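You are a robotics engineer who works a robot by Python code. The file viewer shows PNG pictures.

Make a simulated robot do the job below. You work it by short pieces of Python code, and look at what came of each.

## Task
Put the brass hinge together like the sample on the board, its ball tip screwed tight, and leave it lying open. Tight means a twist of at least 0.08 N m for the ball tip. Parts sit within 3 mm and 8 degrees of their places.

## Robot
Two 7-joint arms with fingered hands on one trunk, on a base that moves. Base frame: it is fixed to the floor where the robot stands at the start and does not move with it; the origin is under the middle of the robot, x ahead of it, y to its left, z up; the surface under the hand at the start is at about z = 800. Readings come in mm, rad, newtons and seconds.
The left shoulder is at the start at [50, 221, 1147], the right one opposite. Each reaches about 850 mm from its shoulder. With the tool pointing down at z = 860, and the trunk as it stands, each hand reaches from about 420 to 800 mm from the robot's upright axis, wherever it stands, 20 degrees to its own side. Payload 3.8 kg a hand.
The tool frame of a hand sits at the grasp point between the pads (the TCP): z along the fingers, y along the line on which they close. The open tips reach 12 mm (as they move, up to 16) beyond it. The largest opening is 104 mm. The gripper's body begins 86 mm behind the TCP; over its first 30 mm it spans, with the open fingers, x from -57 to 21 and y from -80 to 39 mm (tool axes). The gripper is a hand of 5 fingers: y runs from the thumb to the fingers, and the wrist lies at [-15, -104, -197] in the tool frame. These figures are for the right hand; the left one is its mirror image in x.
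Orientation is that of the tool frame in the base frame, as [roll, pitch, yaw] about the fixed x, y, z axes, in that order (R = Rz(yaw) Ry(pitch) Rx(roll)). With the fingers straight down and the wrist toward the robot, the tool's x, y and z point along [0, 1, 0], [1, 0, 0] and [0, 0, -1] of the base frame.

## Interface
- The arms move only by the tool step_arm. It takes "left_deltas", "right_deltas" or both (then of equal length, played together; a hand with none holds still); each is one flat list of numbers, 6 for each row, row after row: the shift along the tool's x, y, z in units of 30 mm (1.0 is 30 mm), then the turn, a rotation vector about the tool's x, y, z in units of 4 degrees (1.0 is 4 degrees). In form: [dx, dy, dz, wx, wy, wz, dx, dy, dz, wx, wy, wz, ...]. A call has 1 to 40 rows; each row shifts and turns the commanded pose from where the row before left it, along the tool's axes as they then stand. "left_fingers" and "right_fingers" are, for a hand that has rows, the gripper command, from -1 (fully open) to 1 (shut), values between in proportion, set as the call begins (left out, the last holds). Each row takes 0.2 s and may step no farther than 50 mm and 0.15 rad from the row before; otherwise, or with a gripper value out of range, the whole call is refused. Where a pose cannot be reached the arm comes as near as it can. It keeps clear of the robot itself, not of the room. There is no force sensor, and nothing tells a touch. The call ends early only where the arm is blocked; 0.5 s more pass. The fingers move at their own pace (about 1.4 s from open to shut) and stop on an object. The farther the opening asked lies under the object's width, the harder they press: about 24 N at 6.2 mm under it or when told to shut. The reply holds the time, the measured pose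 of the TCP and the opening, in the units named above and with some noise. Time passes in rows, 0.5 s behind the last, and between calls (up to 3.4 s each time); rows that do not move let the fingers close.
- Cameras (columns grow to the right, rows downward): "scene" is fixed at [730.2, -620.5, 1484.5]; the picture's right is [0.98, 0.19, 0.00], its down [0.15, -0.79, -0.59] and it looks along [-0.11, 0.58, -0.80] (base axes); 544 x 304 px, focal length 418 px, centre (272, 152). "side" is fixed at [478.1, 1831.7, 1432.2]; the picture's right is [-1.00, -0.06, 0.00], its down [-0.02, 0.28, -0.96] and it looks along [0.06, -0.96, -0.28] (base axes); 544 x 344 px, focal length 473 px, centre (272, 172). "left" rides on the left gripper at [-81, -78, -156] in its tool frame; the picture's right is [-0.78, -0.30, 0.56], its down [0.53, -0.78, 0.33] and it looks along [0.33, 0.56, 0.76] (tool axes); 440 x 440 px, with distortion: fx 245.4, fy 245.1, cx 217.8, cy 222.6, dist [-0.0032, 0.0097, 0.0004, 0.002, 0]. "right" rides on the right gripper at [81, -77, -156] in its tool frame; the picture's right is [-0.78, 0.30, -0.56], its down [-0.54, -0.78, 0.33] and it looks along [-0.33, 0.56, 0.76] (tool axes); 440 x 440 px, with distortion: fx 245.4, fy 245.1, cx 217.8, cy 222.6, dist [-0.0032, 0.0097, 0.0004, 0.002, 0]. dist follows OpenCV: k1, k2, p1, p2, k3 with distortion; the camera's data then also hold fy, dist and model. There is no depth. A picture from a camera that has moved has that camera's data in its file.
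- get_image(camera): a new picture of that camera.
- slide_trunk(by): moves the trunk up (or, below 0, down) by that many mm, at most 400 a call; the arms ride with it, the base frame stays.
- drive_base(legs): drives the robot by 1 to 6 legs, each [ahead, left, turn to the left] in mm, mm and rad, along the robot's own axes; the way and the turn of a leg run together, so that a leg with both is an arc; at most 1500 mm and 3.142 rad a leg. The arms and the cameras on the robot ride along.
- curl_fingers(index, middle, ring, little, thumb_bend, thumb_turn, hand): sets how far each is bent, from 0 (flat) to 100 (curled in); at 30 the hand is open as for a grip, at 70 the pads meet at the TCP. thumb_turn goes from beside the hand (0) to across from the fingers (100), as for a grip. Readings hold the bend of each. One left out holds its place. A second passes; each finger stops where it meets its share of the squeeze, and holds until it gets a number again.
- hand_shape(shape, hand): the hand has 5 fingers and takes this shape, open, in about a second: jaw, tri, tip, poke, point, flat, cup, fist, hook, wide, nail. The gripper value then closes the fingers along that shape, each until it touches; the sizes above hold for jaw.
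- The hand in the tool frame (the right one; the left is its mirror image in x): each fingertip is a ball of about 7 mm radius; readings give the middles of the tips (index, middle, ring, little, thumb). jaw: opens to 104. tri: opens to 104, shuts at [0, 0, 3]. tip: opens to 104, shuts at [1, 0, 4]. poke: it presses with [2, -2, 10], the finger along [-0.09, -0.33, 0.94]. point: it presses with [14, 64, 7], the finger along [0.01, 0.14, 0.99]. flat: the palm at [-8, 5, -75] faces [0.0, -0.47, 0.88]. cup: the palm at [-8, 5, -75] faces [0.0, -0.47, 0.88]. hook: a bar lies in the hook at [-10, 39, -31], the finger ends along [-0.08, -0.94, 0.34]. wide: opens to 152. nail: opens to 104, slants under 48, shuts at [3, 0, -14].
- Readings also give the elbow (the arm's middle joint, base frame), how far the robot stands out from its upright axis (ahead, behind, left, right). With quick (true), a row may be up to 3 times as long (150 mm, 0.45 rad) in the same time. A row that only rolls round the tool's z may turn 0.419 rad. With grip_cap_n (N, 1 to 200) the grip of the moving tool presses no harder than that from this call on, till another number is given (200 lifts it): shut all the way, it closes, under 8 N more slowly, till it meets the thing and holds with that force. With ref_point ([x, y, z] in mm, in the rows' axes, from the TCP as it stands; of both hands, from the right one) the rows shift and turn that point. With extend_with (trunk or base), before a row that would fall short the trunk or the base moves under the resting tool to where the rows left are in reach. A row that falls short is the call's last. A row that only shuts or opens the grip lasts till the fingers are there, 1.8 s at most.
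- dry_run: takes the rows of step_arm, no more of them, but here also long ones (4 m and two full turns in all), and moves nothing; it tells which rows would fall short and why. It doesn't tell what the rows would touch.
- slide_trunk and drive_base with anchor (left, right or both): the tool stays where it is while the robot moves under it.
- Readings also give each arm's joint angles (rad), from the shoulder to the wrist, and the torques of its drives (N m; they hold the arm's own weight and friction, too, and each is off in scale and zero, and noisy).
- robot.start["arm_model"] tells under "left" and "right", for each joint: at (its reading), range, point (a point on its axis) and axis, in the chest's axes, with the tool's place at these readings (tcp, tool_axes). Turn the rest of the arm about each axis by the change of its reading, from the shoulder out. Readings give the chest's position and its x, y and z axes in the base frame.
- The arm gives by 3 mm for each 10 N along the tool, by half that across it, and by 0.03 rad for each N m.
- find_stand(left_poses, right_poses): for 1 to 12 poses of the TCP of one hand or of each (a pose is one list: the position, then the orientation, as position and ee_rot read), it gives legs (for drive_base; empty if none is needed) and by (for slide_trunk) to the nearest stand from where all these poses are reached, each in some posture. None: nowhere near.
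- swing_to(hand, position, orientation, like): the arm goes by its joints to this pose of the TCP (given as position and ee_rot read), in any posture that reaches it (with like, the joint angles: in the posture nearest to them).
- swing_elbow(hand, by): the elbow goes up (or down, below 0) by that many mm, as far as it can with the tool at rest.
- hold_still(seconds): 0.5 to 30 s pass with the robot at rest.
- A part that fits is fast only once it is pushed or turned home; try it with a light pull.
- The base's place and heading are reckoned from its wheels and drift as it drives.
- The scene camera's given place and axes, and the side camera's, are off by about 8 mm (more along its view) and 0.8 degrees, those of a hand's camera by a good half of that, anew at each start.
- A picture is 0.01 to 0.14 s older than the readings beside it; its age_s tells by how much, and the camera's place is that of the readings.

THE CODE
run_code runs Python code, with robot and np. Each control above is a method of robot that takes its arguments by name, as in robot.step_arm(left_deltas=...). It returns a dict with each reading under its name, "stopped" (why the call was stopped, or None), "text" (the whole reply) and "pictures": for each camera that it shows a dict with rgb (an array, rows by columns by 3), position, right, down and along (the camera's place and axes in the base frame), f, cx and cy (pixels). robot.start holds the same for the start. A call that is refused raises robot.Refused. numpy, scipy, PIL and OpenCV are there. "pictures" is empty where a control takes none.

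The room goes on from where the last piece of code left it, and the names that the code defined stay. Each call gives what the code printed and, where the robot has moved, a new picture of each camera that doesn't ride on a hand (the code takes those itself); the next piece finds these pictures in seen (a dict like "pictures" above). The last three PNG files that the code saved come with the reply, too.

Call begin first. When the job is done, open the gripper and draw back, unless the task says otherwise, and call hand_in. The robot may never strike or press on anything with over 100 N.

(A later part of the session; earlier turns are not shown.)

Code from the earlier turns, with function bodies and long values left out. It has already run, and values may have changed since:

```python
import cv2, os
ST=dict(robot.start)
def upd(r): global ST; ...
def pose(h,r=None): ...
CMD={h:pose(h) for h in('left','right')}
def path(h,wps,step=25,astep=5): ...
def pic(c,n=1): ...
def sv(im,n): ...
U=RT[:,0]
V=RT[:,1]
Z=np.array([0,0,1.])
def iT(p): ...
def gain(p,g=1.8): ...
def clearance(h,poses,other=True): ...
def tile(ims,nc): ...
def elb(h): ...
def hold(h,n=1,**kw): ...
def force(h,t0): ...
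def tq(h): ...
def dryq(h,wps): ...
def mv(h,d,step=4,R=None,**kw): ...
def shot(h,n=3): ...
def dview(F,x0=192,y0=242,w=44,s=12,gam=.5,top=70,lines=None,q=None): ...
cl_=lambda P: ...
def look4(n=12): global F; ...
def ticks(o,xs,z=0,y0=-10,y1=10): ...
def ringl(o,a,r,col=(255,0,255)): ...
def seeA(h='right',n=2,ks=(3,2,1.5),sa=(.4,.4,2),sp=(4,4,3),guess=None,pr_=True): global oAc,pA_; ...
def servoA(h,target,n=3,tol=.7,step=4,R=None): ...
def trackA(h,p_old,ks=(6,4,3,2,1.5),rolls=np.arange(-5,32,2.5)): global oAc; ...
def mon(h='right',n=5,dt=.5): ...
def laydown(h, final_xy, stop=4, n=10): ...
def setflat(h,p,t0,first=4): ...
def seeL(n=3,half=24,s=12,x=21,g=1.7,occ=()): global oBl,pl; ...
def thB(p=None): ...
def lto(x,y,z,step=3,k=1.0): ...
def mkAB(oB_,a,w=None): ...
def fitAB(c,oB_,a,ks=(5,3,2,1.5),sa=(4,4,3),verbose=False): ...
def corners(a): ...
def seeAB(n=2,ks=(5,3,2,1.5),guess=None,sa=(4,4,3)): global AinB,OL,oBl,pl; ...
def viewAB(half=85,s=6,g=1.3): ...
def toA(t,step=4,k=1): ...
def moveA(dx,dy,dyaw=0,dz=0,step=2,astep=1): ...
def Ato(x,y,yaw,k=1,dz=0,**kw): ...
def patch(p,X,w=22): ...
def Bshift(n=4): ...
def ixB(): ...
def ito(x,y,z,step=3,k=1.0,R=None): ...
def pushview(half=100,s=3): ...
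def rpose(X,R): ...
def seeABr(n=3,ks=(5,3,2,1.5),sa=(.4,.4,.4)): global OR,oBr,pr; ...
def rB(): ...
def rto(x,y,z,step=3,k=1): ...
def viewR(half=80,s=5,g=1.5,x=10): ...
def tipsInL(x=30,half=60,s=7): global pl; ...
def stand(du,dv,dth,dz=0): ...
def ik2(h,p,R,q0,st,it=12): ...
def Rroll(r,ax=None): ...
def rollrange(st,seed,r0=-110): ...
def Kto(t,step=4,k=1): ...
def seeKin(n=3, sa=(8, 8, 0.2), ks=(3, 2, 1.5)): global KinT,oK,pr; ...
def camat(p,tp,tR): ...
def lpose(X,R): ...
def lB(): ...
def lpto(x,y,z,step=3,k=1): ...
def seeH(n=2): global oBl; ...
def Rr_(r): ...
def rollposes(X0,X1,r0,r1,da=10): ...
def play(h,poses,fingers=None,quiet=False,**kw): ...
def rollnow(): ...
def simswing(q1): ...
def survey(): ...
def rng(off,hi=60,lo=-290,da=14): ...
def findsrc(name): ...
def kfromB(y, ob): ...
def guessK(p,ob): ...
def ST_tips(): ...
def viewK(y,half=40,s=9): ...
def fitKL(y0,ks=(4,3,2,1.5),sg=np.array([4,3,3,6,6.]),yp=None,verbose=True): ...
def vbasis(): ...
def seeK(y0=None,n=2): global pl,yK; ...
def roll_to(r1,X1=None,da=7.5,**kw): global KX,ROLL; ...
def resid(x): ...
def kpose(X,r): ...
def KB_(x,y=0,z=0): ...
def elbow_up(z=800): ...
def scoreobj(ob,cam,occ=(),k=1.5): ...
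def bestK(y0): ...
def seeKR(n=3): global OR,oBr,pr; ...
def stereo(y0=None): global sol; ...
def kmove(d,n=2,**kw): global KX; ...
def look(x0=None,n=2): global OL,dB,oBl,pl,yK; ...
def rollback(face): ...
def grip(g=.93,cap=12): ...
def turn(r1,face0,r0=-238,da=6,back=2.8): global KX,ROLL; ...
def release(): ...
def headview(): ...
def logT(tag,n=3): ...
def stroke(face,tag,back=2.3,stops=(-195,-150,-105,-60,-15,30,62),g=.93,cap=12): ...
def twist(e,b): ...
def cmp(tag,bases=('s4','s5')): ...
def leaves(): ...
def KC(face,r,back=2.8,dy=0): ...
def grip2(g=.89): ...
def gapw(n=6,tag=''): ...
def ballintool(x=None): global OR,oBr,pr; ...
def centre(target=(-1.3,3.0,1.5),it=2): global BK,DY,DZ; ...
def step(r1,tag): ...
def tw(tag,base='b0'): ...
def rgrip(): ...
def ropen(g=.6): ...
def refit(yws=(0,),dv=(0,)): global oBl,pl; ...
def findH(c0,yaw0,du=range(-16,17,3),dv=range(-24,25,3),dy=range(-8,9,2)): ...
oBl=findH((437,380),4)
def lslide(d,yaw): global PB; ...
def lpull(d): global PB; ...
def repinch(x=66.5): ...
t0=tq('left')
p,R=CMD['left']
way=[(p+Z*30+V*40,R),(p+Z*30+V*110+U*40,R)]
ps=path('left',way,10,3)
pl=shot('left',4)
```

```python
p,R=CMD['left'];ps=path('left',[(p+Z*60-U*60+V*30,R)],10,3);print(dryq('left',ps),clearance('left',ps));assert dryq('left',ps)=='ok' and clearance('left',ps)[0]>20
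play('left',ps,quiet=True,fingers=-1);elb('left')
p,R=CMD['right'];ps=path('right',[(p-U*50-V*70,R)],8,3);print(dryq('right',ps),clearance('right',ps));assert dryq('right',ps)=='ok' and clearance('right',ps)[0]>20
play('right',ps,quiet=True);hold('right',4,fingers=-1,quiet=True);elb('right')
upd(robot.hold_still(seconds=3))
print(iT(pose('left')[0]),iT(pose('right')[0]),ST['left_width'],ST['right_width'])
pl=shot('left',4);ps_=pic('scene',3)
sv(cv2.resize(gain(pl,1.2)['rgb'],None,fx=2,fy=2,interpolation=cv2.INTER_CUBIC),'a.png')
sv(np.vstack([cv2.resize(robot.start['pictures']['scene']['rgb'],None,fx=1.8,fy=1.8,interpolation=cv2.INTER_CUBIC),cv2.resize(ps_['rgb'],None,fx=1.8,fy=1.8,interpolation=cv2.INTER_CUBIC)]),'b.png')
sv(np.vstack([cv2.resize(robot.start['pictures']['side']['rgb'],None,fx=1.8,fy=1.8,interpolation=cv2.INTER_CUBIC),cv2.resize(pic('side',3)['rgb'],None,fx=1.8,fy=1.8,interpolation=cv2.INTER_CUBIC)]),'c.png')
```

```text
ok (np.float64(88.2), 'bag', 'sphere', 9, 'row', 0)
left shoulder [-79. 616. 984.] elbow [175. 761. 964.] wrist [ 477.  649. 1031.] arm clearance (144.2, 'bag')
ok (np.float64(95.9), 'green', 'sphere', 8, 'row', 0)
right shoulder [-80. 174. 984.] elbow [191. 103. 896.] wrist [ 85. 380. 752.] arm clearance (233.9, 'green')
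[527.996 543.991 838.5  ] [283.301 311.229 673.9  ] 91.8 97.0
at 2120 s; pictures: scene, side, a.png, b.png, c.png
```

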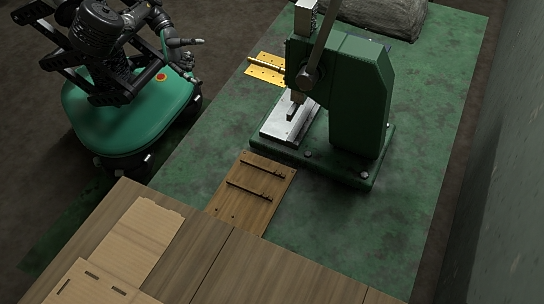

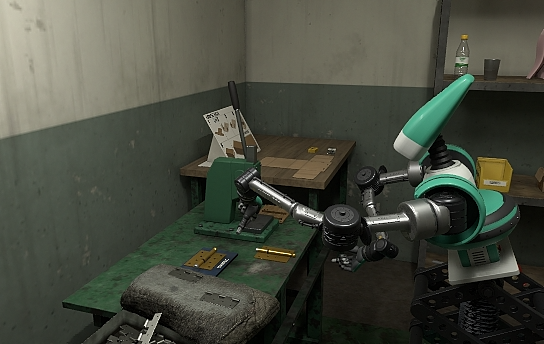

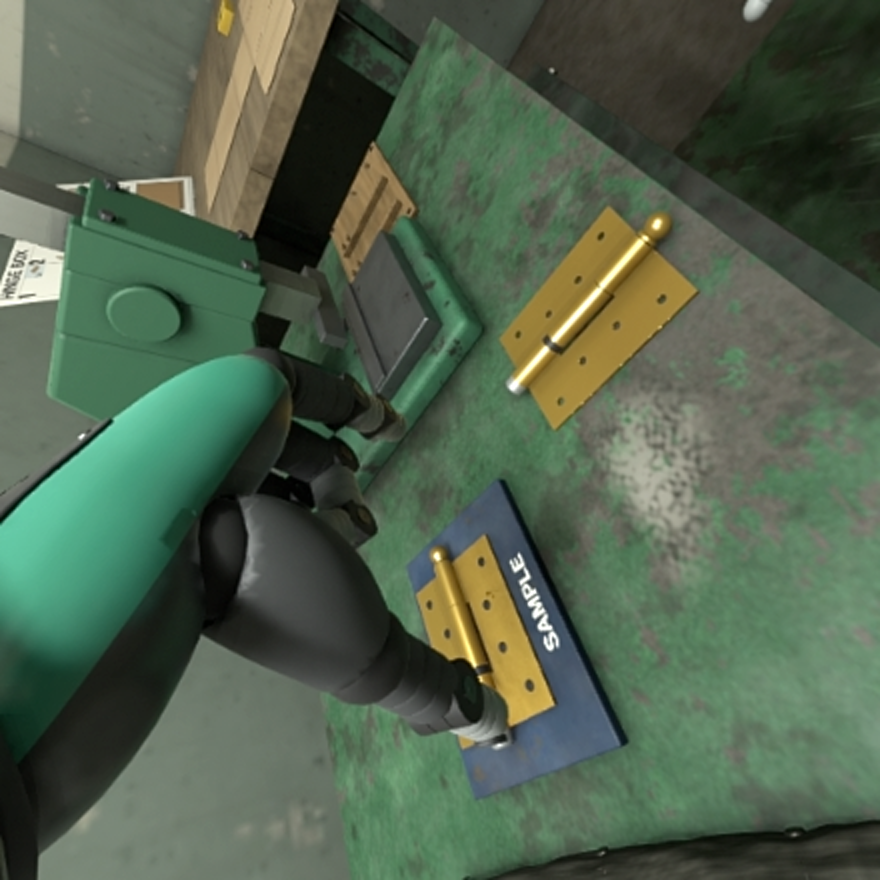

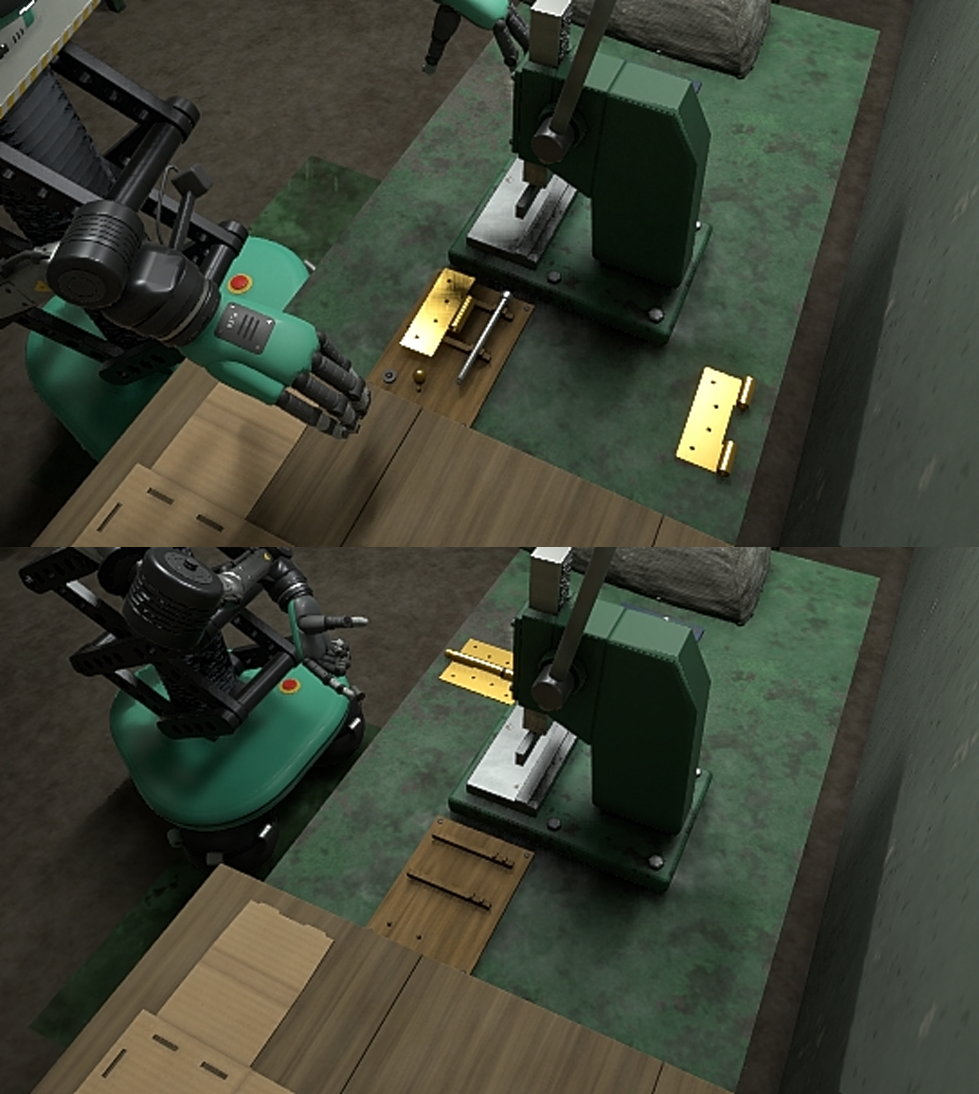

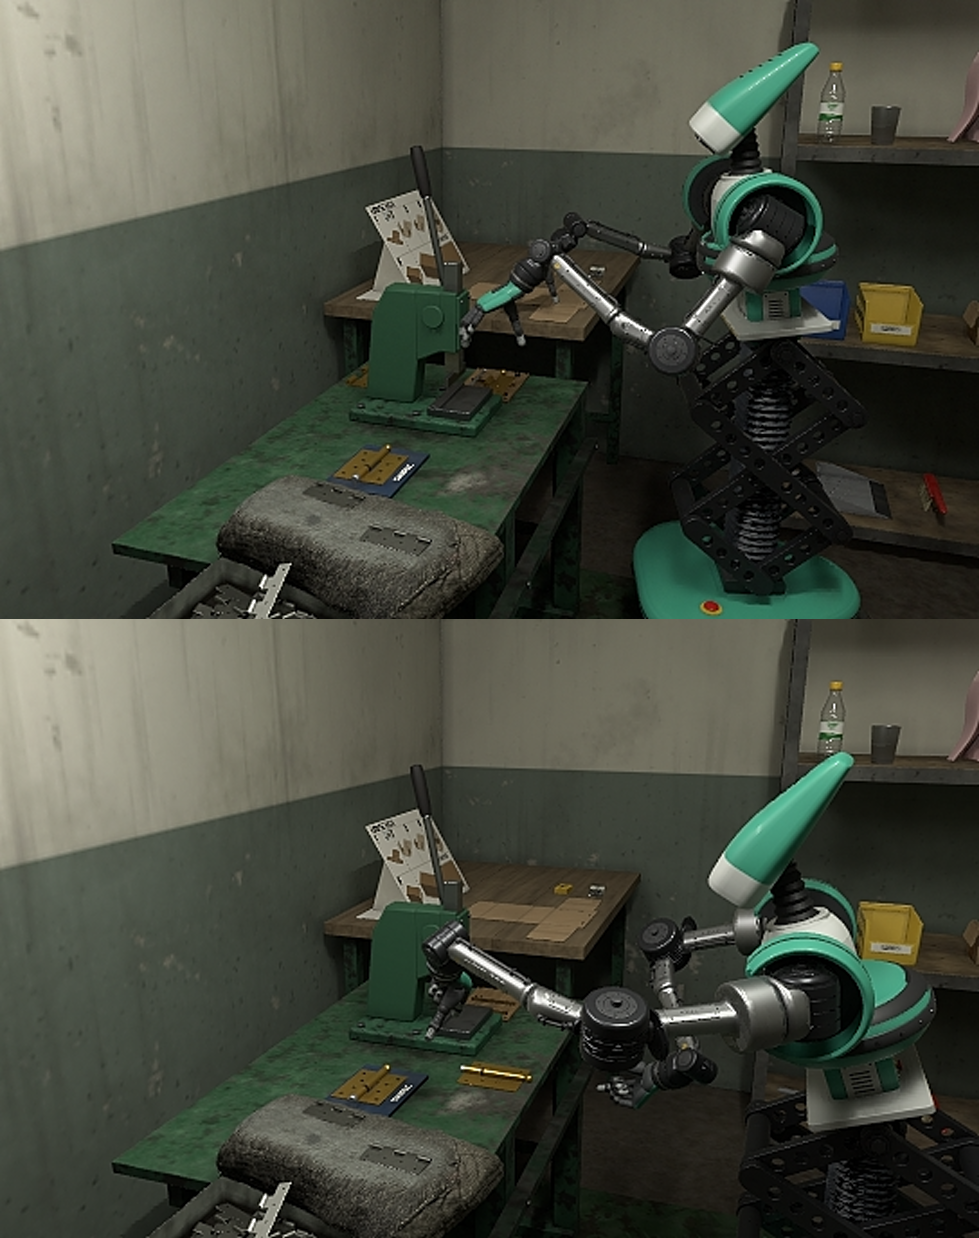

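Request:
hand_in()

```text
Handed in.
```

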